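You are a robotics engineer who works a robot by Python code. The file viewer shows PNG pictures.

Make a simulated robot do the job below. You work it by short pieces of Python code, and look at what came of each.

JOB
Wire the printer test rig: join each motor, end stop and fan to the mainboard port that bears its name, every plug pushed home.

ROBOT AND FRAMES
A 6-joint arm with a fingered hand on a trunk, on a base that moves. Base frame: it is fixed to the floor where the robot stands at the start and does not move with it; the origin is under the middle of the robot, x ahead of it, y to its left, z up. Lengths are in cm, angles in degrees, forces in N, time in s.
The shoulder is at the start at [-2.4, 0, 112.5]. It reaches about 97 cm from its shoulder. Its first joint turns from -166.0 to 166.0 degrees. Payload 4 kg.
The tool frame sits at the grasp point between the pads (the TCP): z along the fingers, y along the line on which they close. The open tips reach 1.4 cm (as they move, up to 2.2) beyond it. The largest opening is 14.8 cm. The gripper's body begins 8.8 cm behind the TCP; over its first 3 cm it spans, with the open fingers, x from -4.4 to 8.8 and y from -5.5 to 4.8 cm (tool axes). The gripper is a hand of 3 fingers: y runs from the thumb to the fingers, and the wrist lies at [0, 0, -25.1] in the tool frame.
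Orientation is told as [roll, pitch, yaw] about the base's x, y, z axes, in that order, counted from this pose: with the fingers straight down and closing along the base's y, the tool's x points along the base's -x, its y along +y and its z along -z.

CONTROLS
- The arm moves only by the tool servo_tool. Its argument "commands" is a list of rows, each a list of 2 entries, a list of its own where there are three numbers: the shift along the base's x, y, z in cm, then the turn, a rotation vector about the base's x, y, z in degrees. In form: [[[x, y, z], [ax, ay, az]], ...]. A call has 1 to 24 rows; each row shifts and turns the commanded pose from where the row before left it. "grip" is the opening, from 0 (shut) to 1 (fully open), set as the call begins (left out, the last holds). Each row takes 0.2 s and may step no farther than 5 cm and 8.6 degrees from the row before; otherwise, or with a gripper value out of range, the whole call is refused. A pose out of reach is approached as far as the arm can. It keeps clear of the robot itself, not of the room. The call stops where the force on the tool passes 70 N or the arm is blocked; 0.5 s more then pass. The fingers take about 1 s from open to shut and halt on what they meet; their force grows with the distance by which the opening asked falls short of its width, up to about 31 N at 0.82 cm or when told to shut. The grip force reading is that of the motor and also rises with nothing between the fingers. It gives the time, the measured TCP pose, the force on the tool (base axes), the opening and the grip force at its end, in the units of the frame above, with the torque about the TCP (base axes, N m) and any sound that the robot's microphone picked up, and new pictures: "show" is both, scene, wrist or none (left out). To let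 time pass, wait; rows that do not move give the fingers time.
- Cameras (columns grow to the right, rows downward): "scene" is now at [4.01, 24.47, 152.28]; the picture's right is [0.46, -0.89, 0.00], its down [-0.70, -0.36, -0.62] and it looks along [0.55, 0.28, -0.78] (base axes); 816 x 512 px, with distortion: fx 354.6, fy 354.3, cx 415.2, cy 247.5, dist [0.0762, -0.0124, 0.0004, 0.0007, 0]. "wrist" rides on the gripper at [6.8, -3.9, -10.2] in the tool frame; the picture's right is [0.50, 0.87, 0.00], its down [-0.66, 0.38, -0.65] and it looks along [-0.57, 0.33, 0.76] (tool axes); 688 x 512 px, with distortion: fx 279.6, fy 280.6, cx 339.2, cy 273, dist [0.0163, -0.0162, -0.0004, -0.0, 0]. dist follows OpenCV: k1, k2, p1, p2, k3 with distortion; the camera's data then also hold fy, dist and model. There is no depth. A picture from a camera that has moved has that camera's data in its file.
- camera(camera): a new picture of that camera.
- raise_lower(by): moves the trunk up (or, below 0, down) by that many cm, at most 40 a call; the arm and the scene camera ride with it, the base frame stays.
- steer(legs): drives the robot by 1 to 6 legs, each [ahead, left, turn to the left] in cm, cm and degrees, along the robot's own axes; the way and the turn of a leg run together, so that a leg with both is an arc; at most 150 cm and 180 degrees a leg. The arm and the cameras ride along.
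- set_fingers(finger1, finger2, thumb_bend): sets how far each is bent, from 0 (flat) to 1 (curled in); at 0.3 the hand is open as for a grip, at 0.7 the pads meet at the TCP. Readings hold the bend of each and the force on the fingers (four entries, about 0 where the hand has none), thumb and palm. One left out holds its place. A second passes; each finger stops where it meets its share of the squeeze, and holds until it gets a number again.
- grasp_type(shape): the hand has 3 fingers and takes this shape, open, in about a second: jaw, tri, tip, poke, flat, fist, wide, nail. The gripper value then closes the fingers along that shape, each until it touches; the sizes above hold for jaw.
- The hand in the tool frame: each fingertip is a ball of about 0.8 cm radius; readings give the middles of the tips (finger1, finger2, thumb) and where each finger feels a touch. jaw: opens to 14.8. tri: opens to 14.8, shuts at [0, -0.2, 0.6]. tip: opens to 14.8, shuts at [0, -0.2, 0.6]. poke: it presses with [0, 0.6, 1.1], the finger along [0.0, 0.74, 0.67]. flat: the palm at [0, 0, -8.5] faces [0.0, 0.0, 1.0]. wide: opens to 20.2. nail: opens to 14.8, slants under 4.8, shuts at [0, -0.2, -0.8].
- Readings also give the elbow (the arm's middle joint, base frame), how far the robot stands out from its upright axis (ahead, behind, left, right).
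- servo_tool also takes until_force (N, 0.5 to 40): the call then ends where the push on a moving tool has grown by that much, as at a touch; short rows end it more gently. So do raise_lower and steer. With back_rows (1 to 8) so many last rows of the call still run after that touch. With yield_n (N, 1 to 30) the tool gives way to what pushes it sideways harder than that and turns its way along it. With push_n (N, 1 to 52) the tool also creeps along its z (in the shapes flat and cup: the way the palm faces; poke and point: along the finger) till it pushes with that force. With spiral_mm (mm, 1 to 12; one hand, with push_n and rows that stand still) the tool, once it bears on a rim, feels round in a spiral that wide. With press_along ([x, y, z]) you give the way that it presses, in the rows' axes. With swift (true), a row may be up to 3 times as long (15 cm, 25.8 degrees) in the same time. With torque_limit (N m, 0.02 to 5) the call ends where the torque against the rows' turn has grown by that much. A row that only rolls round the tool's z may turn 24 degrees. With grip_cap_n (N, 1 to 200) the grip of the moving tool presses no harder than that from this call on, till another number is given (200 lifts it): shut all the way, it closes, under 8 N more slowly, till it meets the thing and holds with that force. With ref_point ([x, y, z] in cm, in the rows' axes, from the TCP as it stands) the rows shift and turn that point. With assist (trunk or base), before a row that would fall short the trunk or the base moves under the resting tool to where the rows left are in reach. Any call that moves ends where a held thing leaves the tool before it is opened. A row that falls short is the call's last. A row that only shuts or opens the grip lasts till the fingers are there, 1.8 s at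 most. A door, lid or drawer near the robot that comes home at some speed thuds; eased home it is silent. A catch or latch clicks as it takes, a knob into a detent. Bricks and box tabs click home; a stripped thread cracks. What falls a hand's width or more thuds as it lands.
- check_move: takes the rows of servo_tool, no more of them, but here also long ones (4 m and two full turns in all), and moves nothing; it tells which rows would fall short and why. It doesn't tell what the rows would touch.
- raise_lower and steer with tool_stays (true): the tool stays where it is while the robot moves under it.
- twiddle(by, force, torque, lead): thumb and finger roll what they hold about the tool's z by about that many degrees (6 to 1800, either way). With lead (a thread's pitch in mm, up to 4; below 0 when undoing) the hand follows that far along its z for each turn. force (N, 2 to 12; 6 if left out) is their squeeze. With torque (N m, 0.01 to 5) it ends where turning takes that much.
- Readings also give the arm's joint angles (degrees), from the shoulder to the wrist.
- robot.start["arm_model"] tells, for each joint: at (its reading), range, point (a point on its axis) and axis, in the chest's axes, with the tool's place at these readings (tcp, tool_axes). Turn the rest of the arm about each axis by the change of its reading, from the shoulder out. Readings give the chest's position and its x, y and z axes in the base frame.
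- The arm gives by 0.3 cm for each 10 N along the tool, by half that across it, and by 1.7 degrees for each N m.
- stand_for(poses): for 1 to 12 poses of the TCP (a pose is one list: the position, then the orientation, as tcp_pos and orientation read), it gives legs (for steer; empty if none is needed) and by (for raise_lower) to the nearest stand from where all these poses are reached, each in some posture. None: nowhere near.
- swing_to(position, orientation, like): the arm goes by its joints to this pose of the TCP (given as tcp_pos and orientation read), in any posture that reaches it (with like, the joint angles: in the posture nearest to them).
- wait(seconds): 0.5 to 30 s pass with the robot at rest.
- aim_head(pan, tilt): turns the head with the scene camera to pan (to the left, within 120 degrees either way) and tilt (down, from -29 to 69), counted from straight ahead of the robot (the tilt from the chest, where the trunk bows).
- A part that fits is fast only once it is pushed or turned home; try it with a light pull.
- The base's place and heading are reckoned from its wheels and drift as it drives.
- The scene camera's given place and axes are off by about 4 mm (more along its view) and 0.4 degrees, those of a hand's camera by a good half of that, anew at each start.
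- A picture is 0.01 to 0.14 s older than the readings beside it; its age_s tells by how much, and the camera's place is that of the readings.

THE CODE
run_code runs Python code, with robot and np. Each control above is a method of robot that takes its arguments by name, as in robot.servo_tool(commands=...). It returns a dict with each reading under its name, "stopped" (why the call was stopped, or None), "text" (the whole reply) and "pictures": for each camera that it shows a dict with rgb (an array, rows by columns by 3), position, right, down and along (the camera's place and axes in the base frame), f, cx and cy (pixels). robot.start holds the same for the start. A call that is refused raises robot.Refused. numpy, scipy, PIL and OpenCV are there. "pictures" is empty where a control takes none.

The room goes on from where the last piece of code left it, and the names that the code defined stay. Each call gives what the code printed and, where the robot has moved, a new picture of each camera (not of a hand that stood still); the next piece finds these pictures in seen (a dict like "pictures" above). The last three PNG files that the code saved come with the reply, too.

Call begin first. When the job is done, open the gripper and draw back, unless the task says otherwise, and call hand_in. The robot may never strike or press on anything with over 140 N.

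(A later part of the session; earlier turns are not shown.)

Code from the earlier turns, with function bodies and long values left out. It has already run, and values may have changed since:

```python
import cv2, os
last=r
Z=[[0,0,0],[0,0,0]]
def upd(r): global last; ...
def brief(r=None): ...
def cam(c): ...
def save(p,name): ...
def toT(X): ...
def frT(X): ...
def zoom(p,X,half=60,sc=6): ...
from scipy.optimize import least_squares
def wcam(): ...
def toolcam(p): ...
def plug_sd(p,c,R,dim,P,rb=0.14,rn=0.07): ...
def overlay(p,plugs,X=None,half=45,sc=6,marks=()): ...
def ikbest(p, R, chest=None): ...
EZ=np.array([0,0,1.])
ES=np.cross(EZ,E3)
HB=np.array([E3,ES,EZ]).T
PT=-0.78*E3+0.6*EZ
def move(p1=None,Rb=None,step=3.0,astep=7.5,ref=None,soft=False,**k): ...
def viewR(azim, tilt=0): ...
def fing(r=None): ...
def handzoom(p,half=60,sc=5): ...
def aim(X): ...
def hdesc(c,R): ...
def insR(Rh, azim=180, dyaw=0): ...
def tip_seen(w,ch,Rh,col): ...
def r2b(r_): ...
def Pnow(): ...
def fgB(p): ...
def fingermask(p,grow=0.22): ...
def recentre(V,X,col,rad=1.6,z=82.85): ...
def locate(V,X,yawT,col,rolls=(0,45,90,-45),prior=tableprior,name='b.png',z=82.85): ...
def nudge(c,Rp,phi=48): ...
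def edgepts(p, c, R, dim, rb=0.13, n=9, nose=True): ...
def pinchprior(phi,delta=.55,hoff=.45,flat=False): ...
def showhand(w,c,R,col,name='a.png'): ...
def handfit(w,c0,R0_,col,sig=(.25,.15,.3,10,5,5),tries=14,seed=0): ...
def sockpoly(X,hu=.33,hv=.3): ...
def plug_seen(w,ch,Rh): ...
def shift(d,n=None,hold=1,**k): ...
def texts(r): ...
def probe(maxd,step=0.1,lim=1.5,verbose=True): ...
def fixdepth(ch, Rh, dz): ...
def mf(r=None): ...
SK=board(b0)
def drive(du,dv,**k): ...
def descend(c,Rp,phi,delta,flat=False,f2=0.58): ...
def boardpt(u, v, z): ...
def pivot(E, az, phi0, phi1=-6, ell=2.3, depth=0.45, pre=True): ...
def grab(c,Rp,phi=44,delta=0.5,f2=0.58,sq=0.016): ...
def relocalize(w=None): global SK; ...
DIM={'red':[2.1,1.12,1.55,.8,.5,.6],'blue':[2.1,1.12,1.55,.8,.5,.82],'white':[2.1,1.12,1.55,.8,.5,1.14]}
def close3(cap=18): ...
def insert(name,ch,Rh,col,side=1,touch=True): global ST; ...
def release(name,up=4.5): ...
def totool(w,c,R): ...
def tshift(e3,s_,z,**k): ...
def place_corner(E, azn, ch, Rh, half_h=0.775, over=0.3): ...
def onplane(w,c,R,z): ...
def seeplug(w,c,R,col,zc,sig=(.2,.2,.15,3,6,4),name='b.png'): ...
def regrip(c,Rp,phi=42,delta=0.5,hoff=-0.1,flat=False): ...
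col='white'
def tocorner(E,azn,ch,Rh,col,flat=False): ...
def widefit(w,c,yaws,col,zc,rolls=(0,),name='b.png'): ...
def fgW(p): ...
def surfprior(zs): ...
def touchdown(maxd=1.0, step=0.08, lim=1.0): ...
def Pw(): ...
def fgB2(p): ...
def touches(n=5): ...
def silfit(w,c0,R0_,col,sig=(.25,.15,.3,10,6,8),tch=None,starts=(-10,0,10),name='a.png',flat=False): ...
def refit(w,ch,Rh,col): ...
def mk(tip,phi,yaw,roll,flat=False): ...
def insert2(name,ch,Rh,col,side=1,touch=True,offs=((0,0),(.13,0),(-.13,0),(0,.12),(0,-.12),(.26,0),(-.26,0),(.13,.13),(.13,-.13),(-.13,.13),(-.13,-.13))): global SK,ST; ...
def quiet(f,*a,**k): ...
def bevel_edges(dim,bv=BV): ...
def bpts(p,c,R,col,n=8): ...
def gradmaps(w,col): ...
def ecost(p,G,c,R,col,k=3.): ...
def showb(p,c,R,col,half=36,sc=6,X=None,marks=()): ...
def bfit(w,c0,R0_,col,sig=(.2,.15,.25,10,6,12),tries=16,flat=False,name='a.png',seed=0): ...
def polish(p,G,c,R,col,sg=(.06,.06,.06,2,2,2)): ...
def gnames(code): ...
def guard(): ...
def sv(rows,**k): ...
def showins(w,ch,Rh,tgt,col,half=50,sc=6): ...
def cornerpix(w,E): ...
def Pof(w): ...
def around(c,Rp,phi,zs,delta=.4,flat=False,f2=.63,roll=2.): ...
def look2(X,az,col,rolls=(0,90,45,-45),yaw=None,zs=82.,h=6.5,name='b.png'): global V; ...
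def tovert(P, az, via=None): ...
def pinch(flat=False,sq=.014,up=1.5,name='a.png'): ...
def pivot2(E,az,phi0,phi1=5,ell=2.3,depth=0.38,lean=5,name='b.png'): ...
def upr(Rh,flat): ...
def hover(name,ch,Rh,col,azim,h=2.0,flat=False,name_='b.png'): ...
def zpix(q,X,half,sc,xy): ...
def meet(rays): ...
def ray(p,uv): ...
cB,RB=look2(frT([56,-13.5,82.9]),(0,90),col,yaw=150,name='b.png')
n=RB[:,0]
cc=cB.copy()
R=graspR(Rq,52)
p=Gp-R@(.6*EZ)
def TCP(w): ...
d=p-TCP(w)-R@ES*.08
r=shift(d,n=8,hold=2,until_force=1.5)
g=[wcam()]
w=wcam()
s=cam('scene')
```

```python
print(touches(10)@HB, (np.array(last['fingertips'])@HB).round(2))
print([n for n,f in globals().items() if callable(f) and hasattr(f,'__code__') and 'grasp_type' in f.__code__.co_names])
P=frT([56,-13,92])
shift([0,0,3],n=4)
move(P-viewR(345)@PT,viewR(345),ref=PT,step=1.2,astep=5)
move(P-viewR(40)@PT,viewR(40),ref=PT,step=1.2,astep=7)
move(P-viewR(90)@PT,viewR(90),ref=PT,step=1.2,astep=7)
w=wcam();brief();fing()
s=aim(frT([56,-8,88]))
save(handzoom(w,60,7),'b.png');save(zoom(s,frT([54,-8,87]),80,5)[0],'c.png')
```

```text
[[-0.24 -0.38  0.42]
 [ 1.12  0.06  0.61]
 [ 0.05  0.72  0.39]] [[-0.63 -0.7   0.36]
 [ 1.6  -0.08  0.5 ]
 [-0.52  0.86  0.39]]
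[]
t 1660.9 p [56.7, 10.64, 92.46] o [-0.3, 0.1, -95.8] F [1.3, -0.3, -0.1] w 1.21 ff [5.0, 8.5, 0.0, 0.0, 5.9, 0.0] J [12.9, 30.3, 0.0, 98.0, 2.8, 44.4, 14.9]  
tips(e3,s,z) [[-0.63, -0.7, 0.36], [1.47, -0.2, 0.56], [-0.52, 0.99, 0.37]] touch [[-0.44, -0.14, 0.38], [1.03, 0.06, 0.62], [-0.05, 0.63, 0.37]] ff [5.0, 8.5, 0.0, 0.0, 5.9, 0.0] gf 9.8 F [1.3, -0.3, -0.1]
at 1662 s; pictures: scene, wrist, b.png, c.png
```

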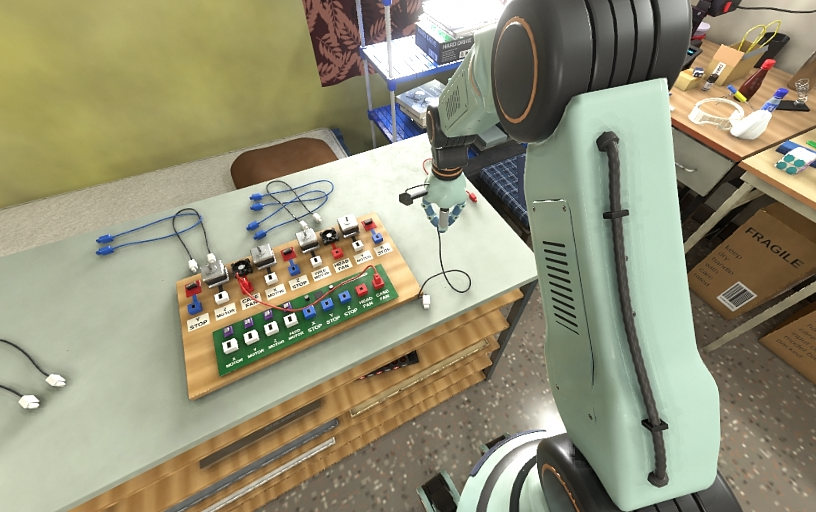

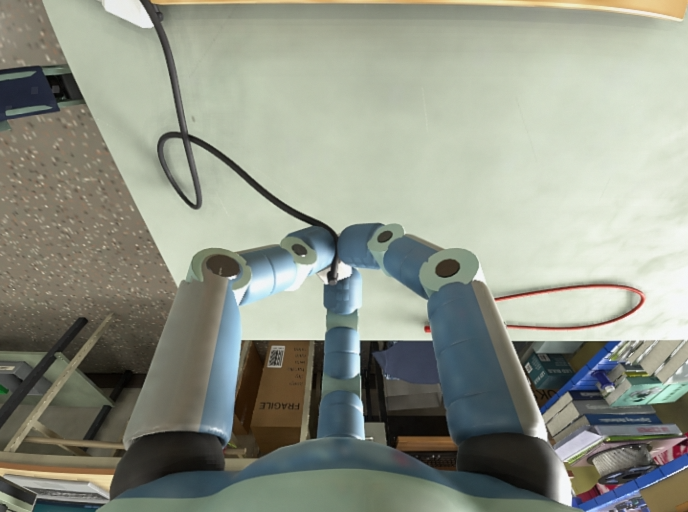

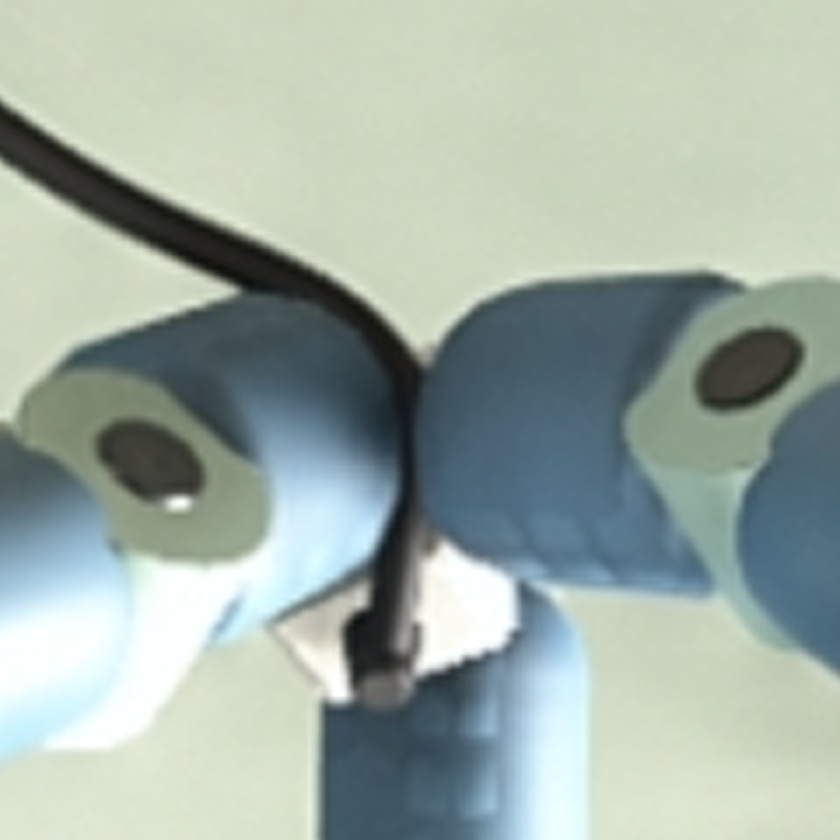

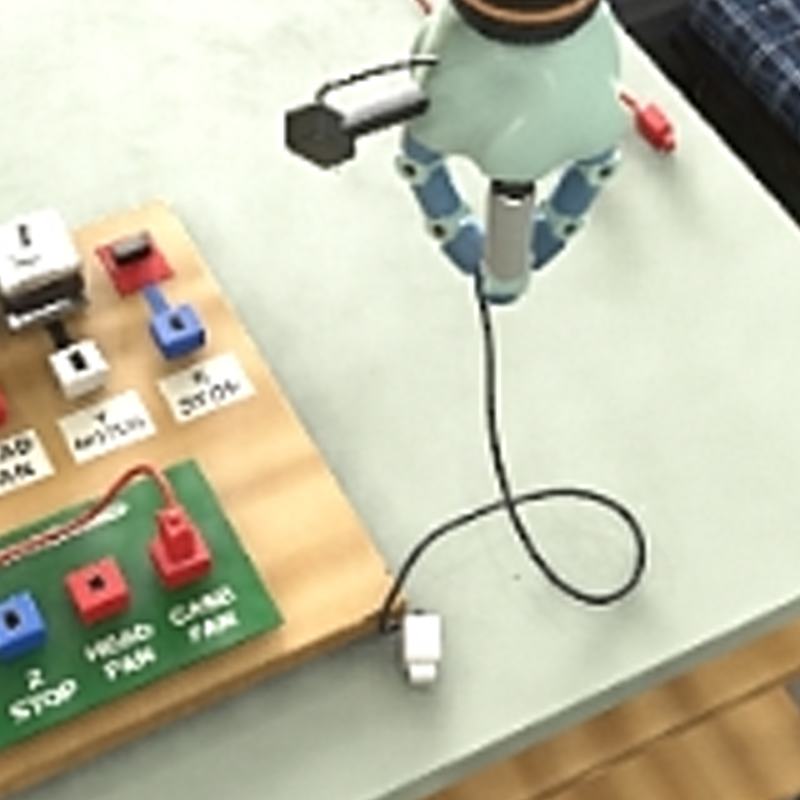

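```python
shift([0,0,-5],n=6)
g=[]
for i in range(4):
    upd(robot.wait(seconds=3));fing();g.append(wcam())
print(touches(10)@HB)
save(np.hstack([handzoom(q,36,5) for q in g]),'a.png')
```

```text
tips(e3,s,z) [[-0.63, -0.7, 0.36], [1.47, -0.2, 0.56], [-0.52, 0.99, 0.37]] touch [[-0.46, -0.16, 0.37], [0.99, 0.09, 0.64], [-0.02, 0.63, 0.36]] ff [5.0, 8.5, 0.1, 0.0, 6.1, 0.0] gf 9.4 F [-0.6, 0.3, -0.1]
tips(e3,s,z) [[-0.63, -0.7, 0.36], [1.47, -0.2, 0.56], [-0.52, 0.99, 0.37]] touch [[-0.34, -0.08, 0.37], [0.94, 0.14, 0.68], [-0.12, 0.63, 0.4]] ff [5.0, 8.5, 0.1, 0.0, 6.0, 0.0] gf 10.4 F [-0.9, 0.2, -0.1]
tips(e3,s,z) [[-0.63, -0.7, 0.36], [1.47, -0.2, 0.56], [-0.52, 0.99, 0.37]] touch [[-0.39, -0.1, 0.35], [0.94, 0.11, 0.61], [0.0, 0.69, 0.42]] ff [4.9, 8.6, 0.0, 0.0, 6.0, 0.0] gf 9.9 F [-0.3, -0.5, -0.2]
tips(e3,s,z) [[-0.63, -0.7, 0.36], [1.47, -0.2, 0.56], [-0.52, 0.99, 0.37]] touch [[-0.4, -0.14, 0.32], [1.03, 0.11, 0.65], [-0.06, 0.62, 0.45]] ff [5.0, 8.5, 0.0, 0.0, 6.0, 0.1] gf 9.5 F [0.5, 0.0, 0.2]
[[-0.4  -0.1   0.39]
 [ 0.99  0.1   0.6 ]
 [-0.03  0.66  0.41]]
at 1679 s; pictures: scene, wrist, a.png
```

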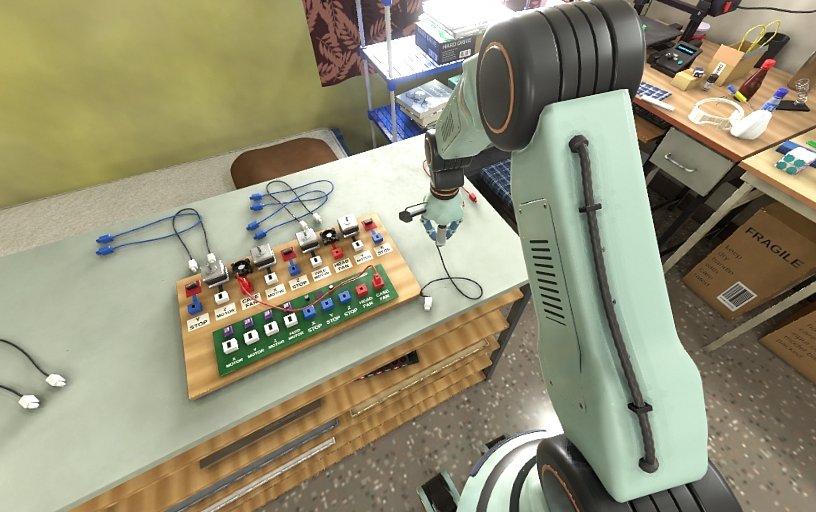

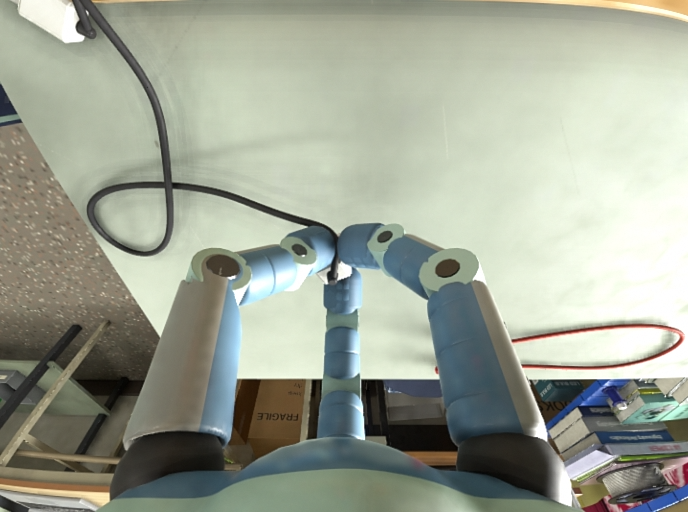

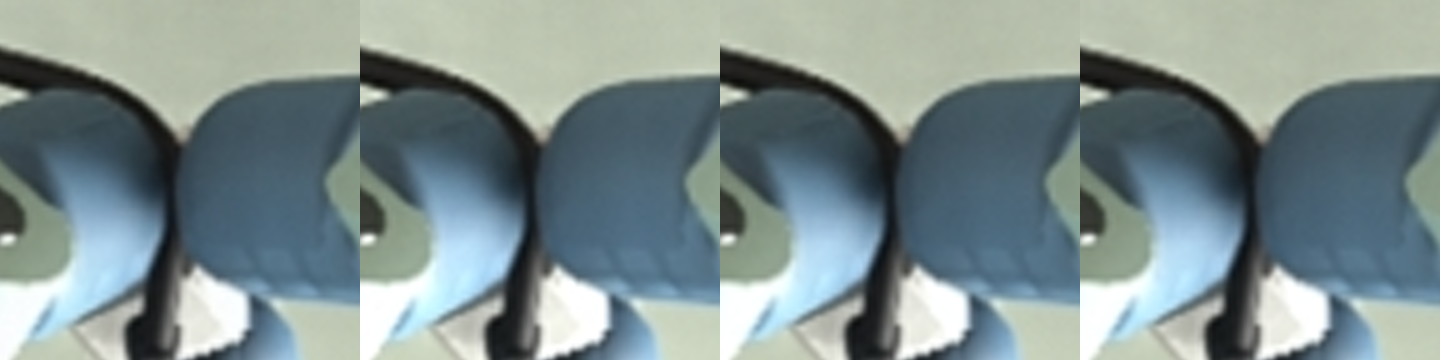

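```python
Tc=touches(16); Ft=np.array(last['fingertips']); print((Tc@HB).round(2),((Tc-Ft)@HB).round(2),np.linalg.norm(Tc-Ft,axis=1))
ws=[wcam() for i in range(4)]; w=dict(ws[0]); w['rgb']=np.mean([q['rgb'].astype(float) for q in ws],0).astype(np.uint8)
wt=toolcam(w)
im,(x0,y0,sc)=zoom(wt,HB@np.array([.45,.3,.3]),36,12);print(x0,y0,sc)
im=(255*(im/255.)**.8).astype(np.uint8)
for k in range(0,864,96):
    cv2.line(im,(k,0),(k,12),(255,0,0),1);cv2.line(im,(0,k),(12,k),(255,0,0),1)
save(im,'a.png')
```

```text
[[-0.38 -0.1   0.41]
 [ 0.97  0.13  0.6 ]
 [-0.03  0.67  0.38]] [[ 0.25  0.6   0.05]
 [-0.5   0.33  0.04]
 [ 0.48 -0.32  0.01]] [0.66 0.6  0.58]
296 232 12
at 1684 s; pictures: scene, wrist, a.png
```

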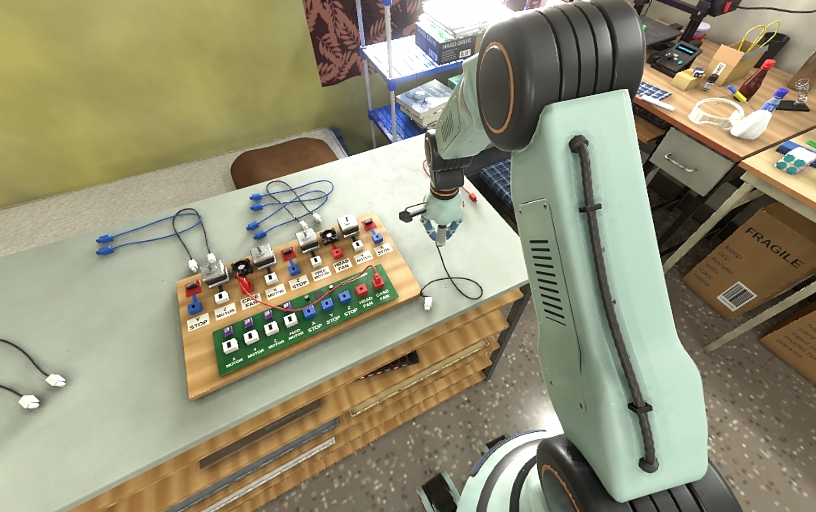

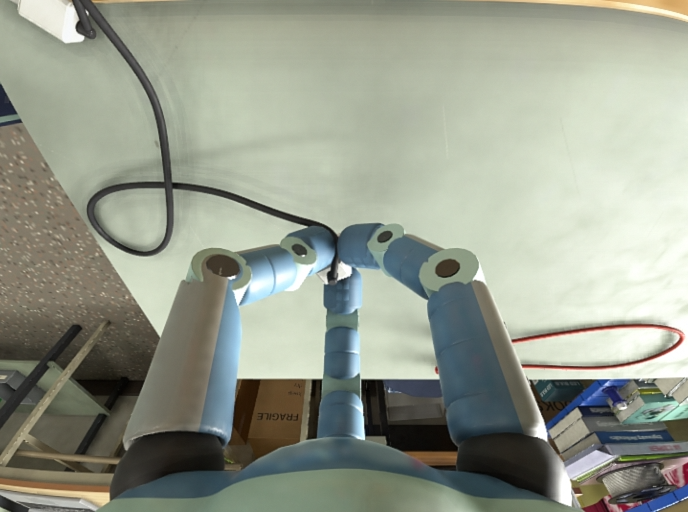

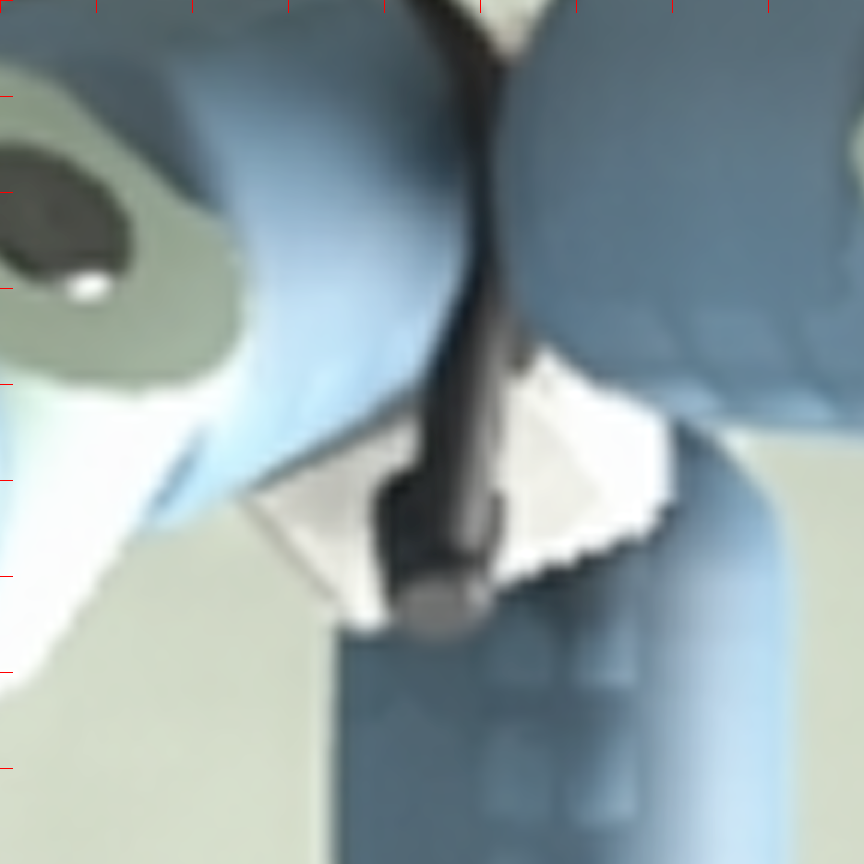

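```python
pts=np.array([(500,588),(560,565),(620,542),(370,632),(255,512),(290,558),(325,603),(672,440),(672,490)],float)/12+[x0-.5,y0-.5]
dimw=np.array(DIM['white'])
def un(x): return mk([x[0],x[1],x[2]],x[3],x[4],x[5],True)
def resf(x):
    c,R=un(x);e=list(plug_sd(wt,c,R,dimw,pts)/.4)
    L=(Tc-c)@R;N=((Tc-Ft)/np.linalg.norm(Tc-Ft,axis=1)[:,None])@R
    e+= [(abs(L[0,2])-.8)/.08,(abs(L[1,1])-.57)/.04,(abs(L[2,1])-.57)/.04,N[1,0]/.1,N[1,2]/.1,N[2,0]/.1,N[2,2]/.1,N[0,0]/.12]
    return np.array(e)
r=least_squares(resf,[.5,.3,2.1,3,0,-32],x_scale=[.1,.1,.1,5,5,5],diff_step=None);print(r.x.round(2),r.fun.round(1),np.sqrt(np.diag(np.linalg.inv(r.jac.T@r.jac))).round(2))
ch,Rh=un(r.x);print(((Tc-ch)@Rh).round(2))
save(showb(wt,ch,Rh,'white',36,12,X=HB@np.array([.45,.3,.3])),'a.png')
```

```text
[  0.31   0.03   2.79  -2.17  -5.64 -30.82] [ 0.5  0.3  0.1 -0.1 -0.7 -0.2  0.1 -0.8  0.3 -1.2 -0.4  0.3  0.5  0.5  0.5 -0.4 -0.2] [0.12 0.12 0.05 2.84 2.9  2.17]
[[-0.48 -0.49 -0.71]
 [-0.36  0.56  0.19]
 [-0.59 -0.58  0.12]]
at 1684 s; pictures: a.png
```

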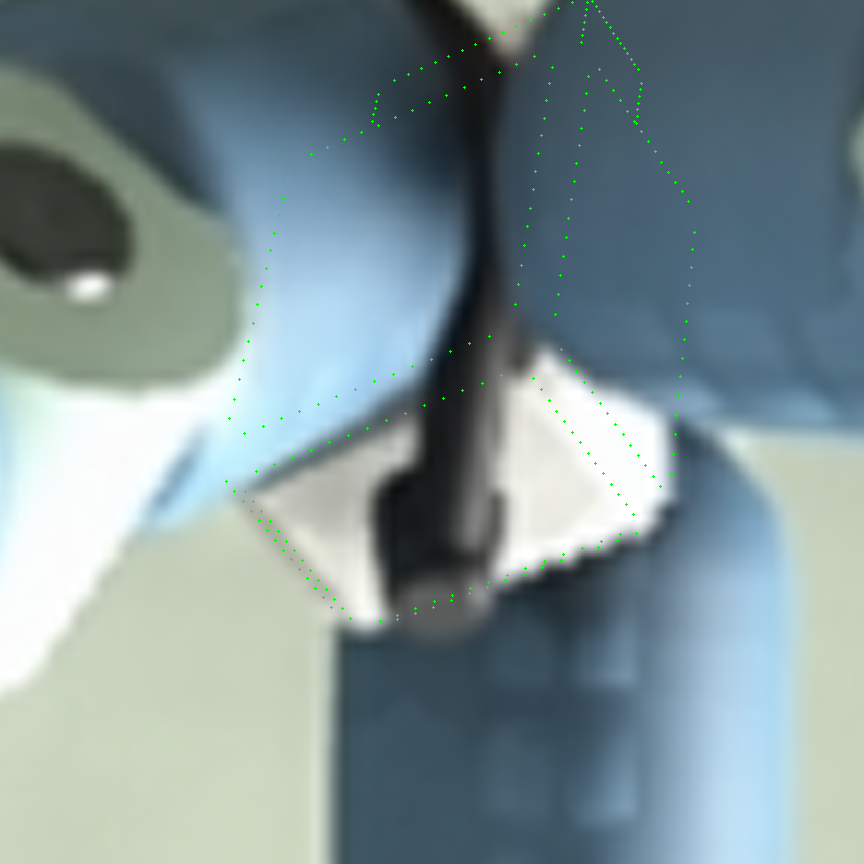

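```python
Ri=insR(upr(Rh,True),270);print(ikbest(frT(SK['dYM'])+[0,0,5],Ri))
shift([0,0,5],n=6)
err=hover('dYM',ch,Rh,'white',270,h=1.5,flat=True);fing()
```

```text
(array([-6., 46.,  0., 71.,  1., 61., 66.]), True)
board [0.08 0.08 0.   0.01] ['pZS', 'pHF', 'dHF'] rms px 0.07
tip-hole [ 0.07 -0.22  1.52] [-5.7, 47.5, 0.0, 69.3, 0.8, 61.0, 65.7]
tips(e3,s,z) [[-0.65, -0.65, 0.44], [1.37, -0.23, 0.6], [-0.52, 0.99, 0.37]] touch [[-0.38, -0.14, 0.39], [1.04, 0.01, 0.56], [-0.09, 0.62, 0.38]] ff [4.8, 8.5, 0.0, 0.0, 6.3, 0.0] gf 9.6 F [0.7, 0.1, 0.3]
at 1690 s; pictures: scene, wrist, b.png
```

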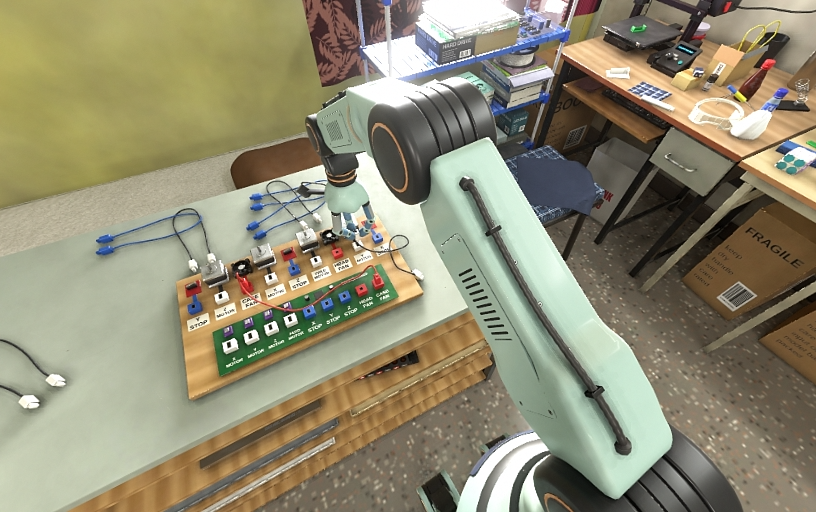

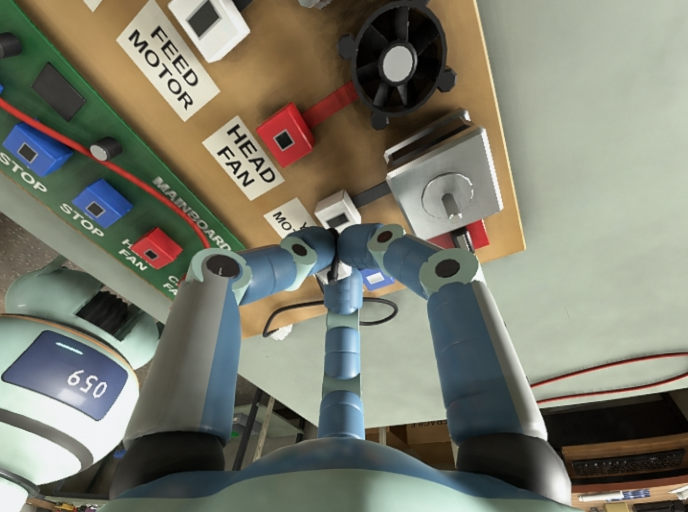

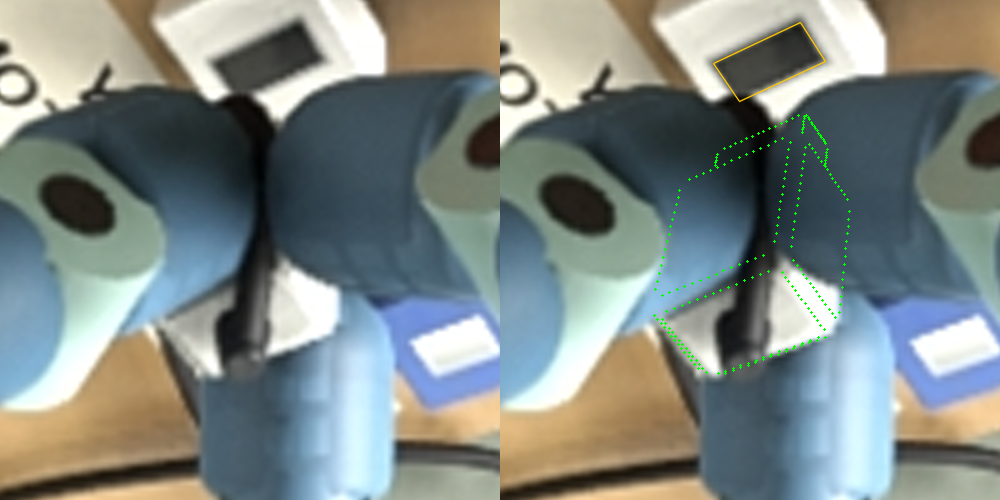

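```python
def avgcam(n=4):
    ws=[wcam() for i in range(n)]; w=dict(ws[0]); w['rgb']=np.mean([q['rgb'].astype(float) for q in ws],0).round().astype(np.uint8); return w
Tc=touches(14); Ft=np.array(last['fingertips']); print((Tc@HB).round(2),((Tc-Ft)@HB).round(2),np.linalg.norm(Tc-Ft,axis=1));fing()
w=avgcam();wt=toolcam(w)
save(showb(wt,ch,Rh,'white',36,12,X=HB@np.array([.45,.3,.3])),'a.png')
import dis
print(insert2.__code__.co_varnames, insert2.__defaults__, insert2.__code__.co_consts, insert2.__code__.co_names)
```

```text
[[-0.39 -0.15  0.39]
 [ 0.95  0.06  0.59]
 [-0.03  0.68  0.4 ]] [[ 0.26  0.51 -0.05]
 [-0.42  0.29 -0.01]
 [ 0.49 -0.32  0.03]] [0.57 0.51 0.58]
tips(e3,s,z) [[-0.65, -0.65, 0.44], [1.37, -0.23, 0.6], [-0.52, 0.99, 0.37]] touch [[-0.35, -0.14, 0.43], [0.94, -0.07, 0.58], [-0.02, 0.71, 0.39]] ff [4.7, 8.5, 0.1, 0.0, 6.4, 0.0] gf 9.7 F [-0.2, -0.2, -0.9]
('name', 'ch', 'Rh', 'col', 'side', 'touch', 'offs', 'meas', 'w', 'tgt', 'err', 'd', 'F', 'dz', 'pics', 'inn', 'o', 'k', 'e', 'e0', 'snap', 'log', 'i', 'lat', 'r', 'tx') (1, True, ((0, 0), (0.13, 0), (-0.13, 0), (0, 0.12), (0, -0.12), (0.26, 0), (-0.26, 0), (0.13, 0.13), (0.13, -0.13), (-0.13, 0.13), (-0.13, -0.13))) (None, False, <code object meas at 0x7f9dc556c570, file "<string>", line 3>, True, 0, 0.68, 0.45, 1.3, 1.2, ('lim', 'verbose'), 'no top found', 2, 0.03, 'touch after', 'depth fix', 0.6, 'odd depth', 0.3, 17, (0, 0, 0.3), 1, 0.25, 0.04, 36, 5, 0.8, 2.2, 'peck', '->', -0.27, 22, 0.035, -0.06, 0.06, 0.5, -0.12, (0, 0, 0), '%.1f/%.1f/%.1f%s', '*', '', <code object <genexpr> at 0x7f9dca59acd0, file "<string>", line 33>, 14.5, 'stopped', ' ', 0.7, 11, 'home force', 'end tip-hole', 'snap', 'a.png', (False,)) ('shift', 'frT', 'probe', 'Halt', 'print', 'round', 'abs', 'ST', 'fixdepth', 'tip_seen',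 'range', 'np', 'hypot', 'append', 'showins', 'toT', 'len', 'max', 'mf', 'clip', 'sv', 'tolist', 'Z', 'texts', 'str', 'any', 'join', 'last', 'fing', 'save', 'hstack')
at 1694 s; pictures: scene, wrist, a.png
```

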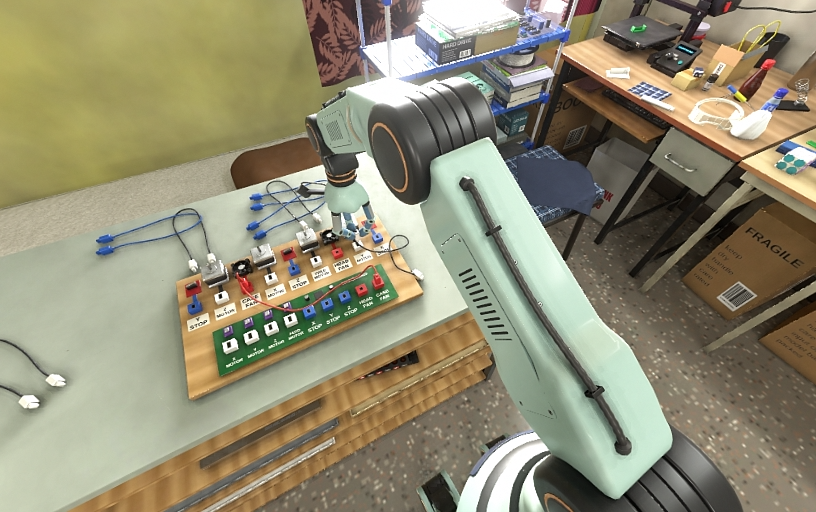

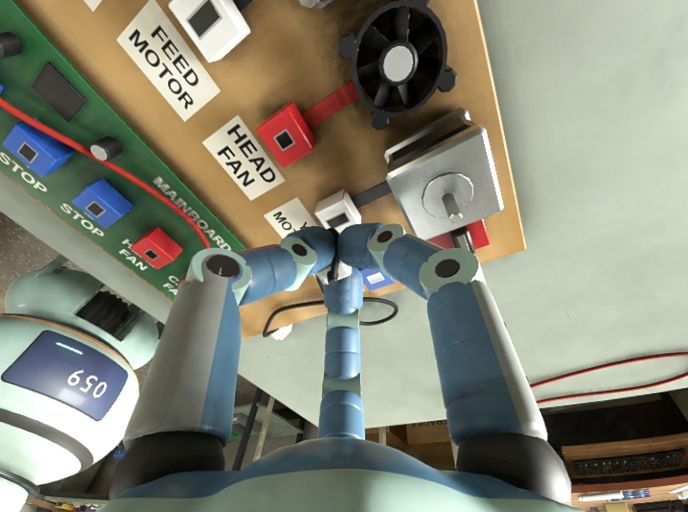

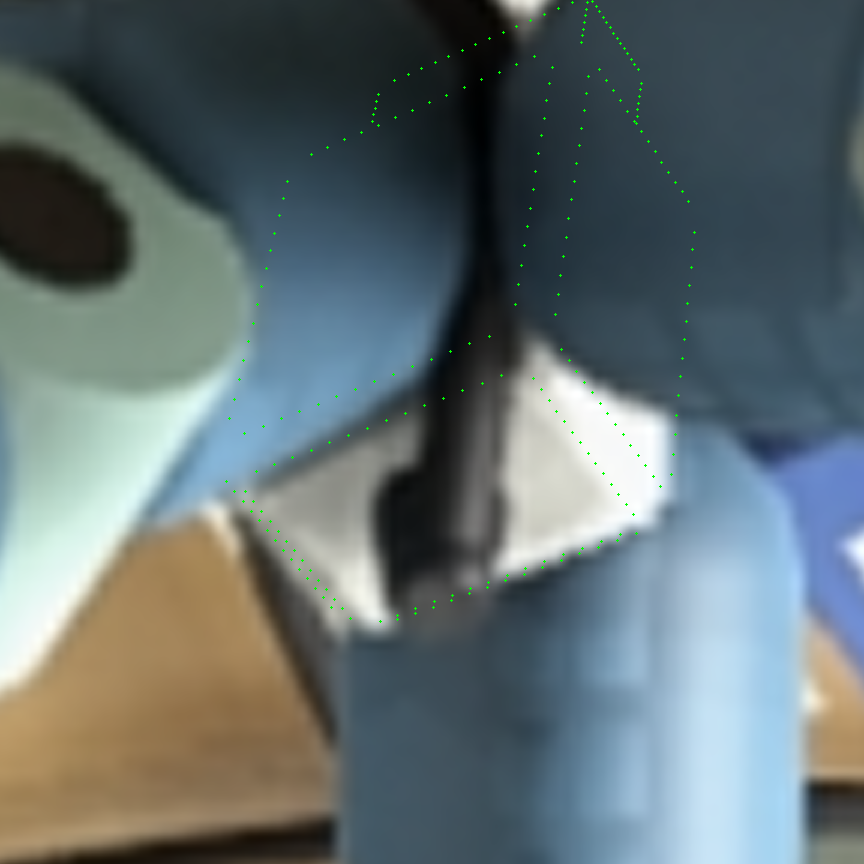

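```python
ok=insert2('dYM',ch,Rh,'white');print(ok);brief()
```

```text
touch after 0.4 [ 0.05 -0.01  1.35] depth fix -0.08
peck [-0.04 -0.04  0.24] -> [ 0.03 -0.02 -0.14] [ 0.77 -0.03  4.71]
peck [0.15 0.03 0.21] -> [ 0.27  0.07 -0.01] [0.05 0.16 2.26]
peck [-0.1   0.02  0.21] -> [-0.11 -0.01 -0.13] [0.83 0.09 2.27]
peck [-0.05  0.19  0.1 ] -> [-0.03  0.17 -0.01] [ 0.22 -0.4   2.21]
peck [ 0.03 -0.12  0.21] -> [-0.04 -0.15 -0.04] [0.67 0.66 2.42]
peck [0.28 0.02 0.35] -> [ 0.38 -0.   -0.02] [-0.    0.45  2.51]
peck [-0.26  0.06  0.27] -> [-0.2  -0.04 -0.11] [0.07 0.55 3.29]
peck [0.18 0.16 0.4 ] -> [ 0.14  0.17 -0.08] [-0.42  0.07  4.34]
peck [ 0.15 -0.05  0.39] -> [ 0.13 -0.12 -0.15] [-0.36  0.05  3.77]
peck [-0.19  0.12  0.22] -> [-0.19  0.16 -0.06] [-0.22  0.27  2.83]
peck [-0.16 -0.08  0.21] -> [-0.07 -0.16 -0.03] [0.51 0.02 2.25]
end tip-hole [-0.12 -0.16  0.16] snap False
tips(e3,s,z) [[-0.56, -0.61, 0.42], [1.27, -0.6, 0.62], [-0.5, 0.94, 0.53]] touch [[-0.27, -0.12, 0.4], [0.8, -0.21, 0.66], [-0.1, 0.6, 0.44]] ff [6.6, 10.5, 0.1, 0.0, 9.5, 0.1] gf 9.8 F [-0.7, -0.1, 0.4]
False
t 1767.9 p [57.88, 30.97, 88.1] o [-3.5, -4.3, -126.4] F [-0.7, -0.1, 0.4] w 0.77 ff [6.6, 10.5, 0.1, 0.0, 9.5, 0.1] J [-5.8, 48.4, 0.0, 69.8, 0.8, 59.5, 65.8]
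at 1768 s; pictures: scene, wrist, a.png
```

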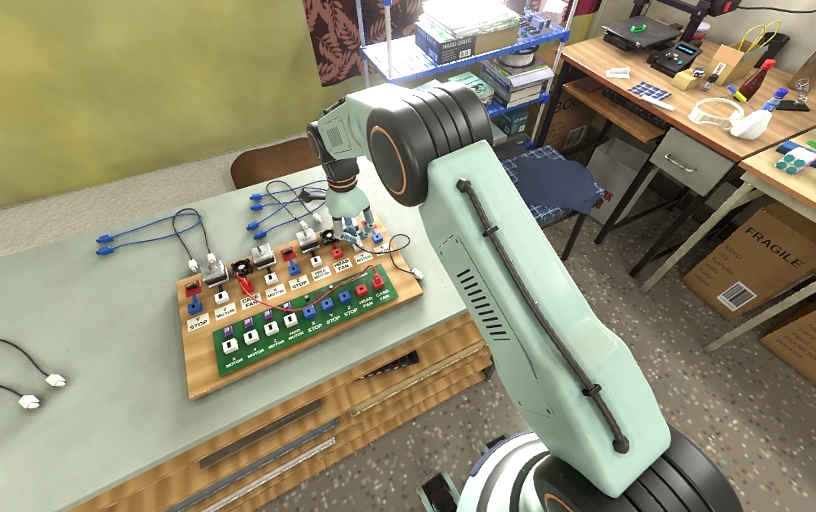

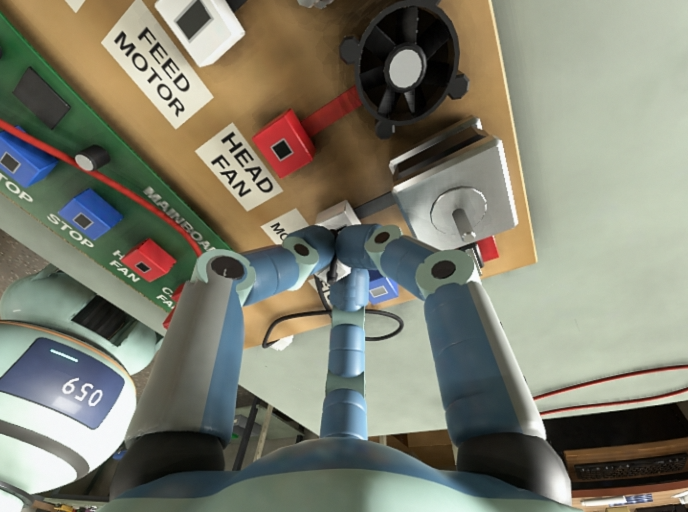

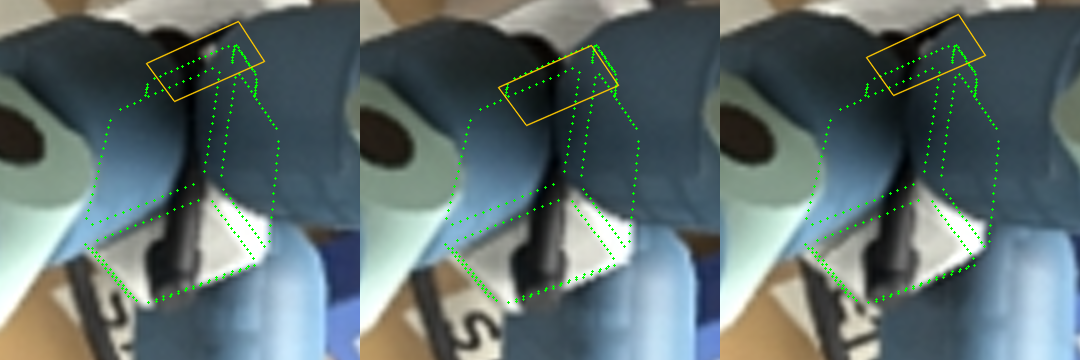

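```python
shift([0,0,.5]);Tc=touches(14); Ft=np.array(last['fingertips']); print((Tc@HB).round(2),((Tc-Ft)@HB).round(2),np.linalg.norm(Tc-Ft,axis=1));fing()
w=avgcam();wt=toolcam(w)
Xz=HB@np.array([.45,.3,.7]);im,(x0,y0,sc)=zoom(wt,Xz,36,12);print(x0,y0)
im=(255*(im/255.)**.75).astype(np.uint8);save(im,'a.png');print(hdesc(ch,upr(Rh,True)),ST)
```

```text
[[-0.26 -0.13  0.41]
 [ 0.82 -0.21  0.62]
 [-0.11  0.61  0.51]] [[ 0.3   0.48 -0.01]
 [-0.45  0.38  0.  ]
 [ 0.38 -0.33 -0.02]] [0.56 0.59 0.51]
tips(e3,s,z) [[-0.56, -0.61, 0.42], [1.27, -0.6, 0.62], [-0.5, 0.94, 0.53]] touch [[-0.2, -0.18, 0.43], [0.79, -0.23, 0.64], [-0.13, 0.66, 0.55]] ff [6.0, 9.8, 0.1, 0.0, 8.8, 0.0] gf 9.7 F [-0.7, 0.2, 0.6]
296 227
{'c': [0.38, 0.21, 0.95], 'phi': -2.2, 'yaw': -5.6, 'roll': -30.8} (array([-0.48,  0.04,  1.04]), array([[ 0.08, -0.49, -0.87],
       [ 0.07,  0.87, -0.48],
       [ 0.99, -0.02,  0.1 ]]))
at 1773 s; pictures: scene, wrist, a.png
```

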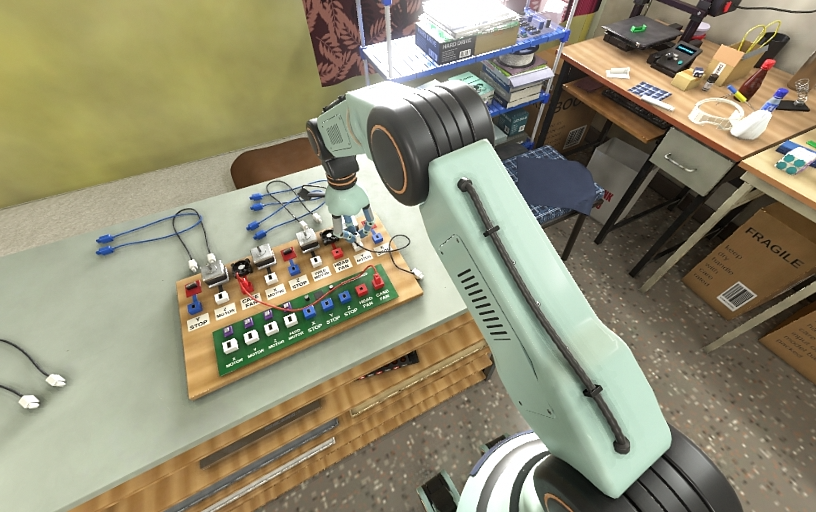

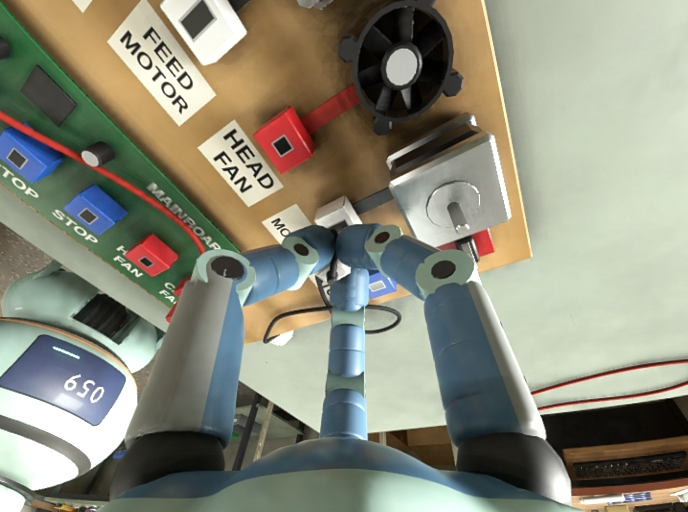

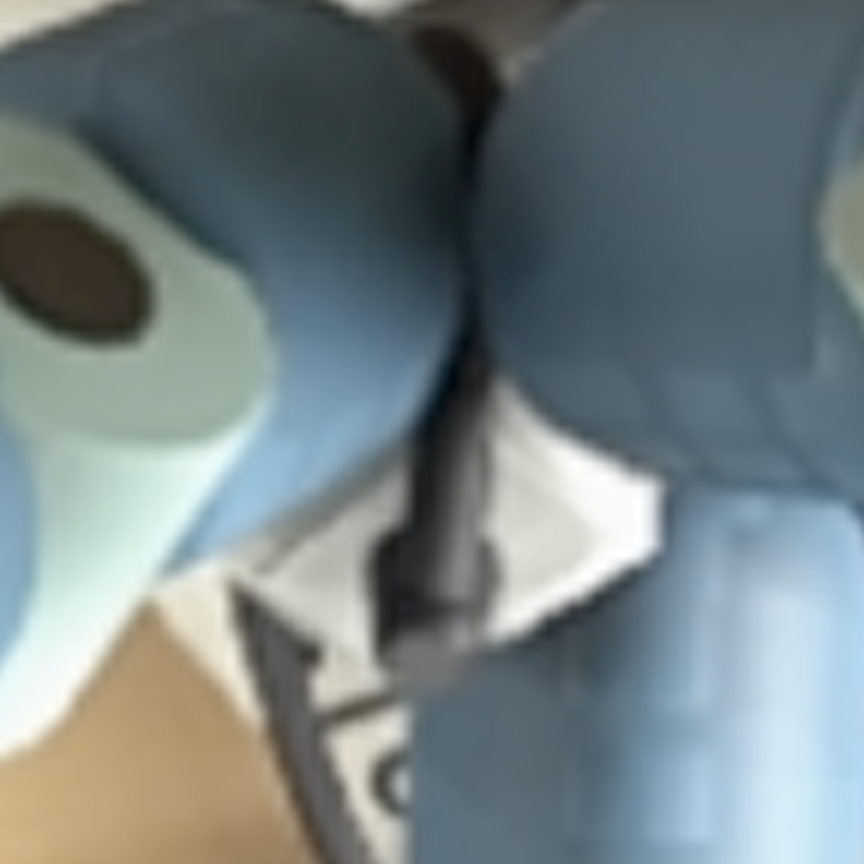

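```python
pts=np.array([(510,640),(570,605),(640,570),(663,500),(663,535),(250,600),(300,635)],float)/12+[x0-.5,y0-.5]
r=least_squares(resf,[.3,.03,2.75,0,-5,-38],x_scale=[.1,.1,.1,5,5,5]);print(r.x.round(2),r.fun.round(1),np.sqrt(np.diag(np.linalg.inv(r.jac.T@r.jac))).round(2))
ch,Rh=un(r.x);save(showb(wt,ch,Rh,'white',36,12,X=Xz),'a.png')
import time
def meas(name,ch,Rh,col='white'):
    w=quiet(relocalize);w=w if w is not None else wcam();return toT(tip_seen(w,ch,Rh,col)-frT(SK[name])),w
t0=time.time()
for i in range(14):
    d=[.03,0,0] if i<5 else ([0,.03,0] if i<9 else [0,0,0])
    r=sv([[frT(d).tolist(),[0,0,0]],Z,Z,Z]);e,_=meas('dYM',ch,Rh);print(d,e.round(3),toT(np.array(r['tcp_pos'])).round(2),mf(),r['clock'])
print(time.time()-t0)
```

```text
[  0.33   0.16   2.84  -2.7   -3.43 -39.91] [-0.1 -0.3  0.5 -0.2  0.1  0.6 -0.7 -0.1  1.2  1.3  0.   0.1 -0.3 -0.1 -0.8] [0.15 0.12 0.05 3.79 2.66 2.77]
[0.03, 0, 0] [-0.12 -0.11  0.71] [65.62  4.1  88.64] [ 0.15 -0.03 -0.25] 1773.5
[0.03, 0, 0] [-0.07 -0.12  0.81] [65.74  4.19 88.7 ] [ 0.21 -0.35 -0.1 ] 1774.4
[0.03, 0, 0] [-0.07 -0.13  0.82] [65.74  4.19 88.7 ] [ 0.13 -0.34 -0.09] 1775.3
[0.03, 0, 0] [-0.07 -0.13  0.82] [65.74  4.19 88.7 ] [ 0.11 -0.22 -0.17] 1776.2
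[0.03, 0, 0] [-0.08 -0.13  0.82] [65.74  4.19 88.7 ] [ 0.18 -0.14 -0.11] 1777.1
[0, 0.03, 0] [-0.09 -0.13  0.82] [65.74  4.19 88.7 ] [0.   0.01 0.08] 1778.0
[0, 0.03, 0] [-0.04 -0.09  0.83] [65.76  4.23 88.71] [-0.19  0.03 -0.01] 1778.9
[0, 0.03, 0] [0.01 0.01 0.82] [65.85  4.31 88.77] [-0.39 -0.22  0.03] 1779.8
[0, 0.03, 0] [0.   0.   0.83] [65.84  4.3  88.77] [-0.1   0.07 -0.07] 1780.7
[0, 0, 0] [-0.01 -0.    0.83] [65.84  4.3  88.77] [ 0.23  0.07 -0.25] 1781.6
[0, 0, 0] [-0.   -0.    0.83] [65.84  4.3  88.77] [-0.09 -0.22 -0.23] 1782.5
[0, 0, 0] [-0.01  0.    0.83] [65.84  4.3  88.77] [ 0.08 -0.01 -0.2 ] 1783.4
[0, 0, 0] [ 0.01 -0.    0.83] [65.84  4.3  88.77] [ 0.23 -0.09 -0.25] 1784.3
[0, 0, 0] [-0.    0.    0.83] [65.84  4.3  88.77] [0.21 0.48 0.07] 1785.2
39.18553853034973
at 1785 s; pictures: scene, wrist, a.png
```

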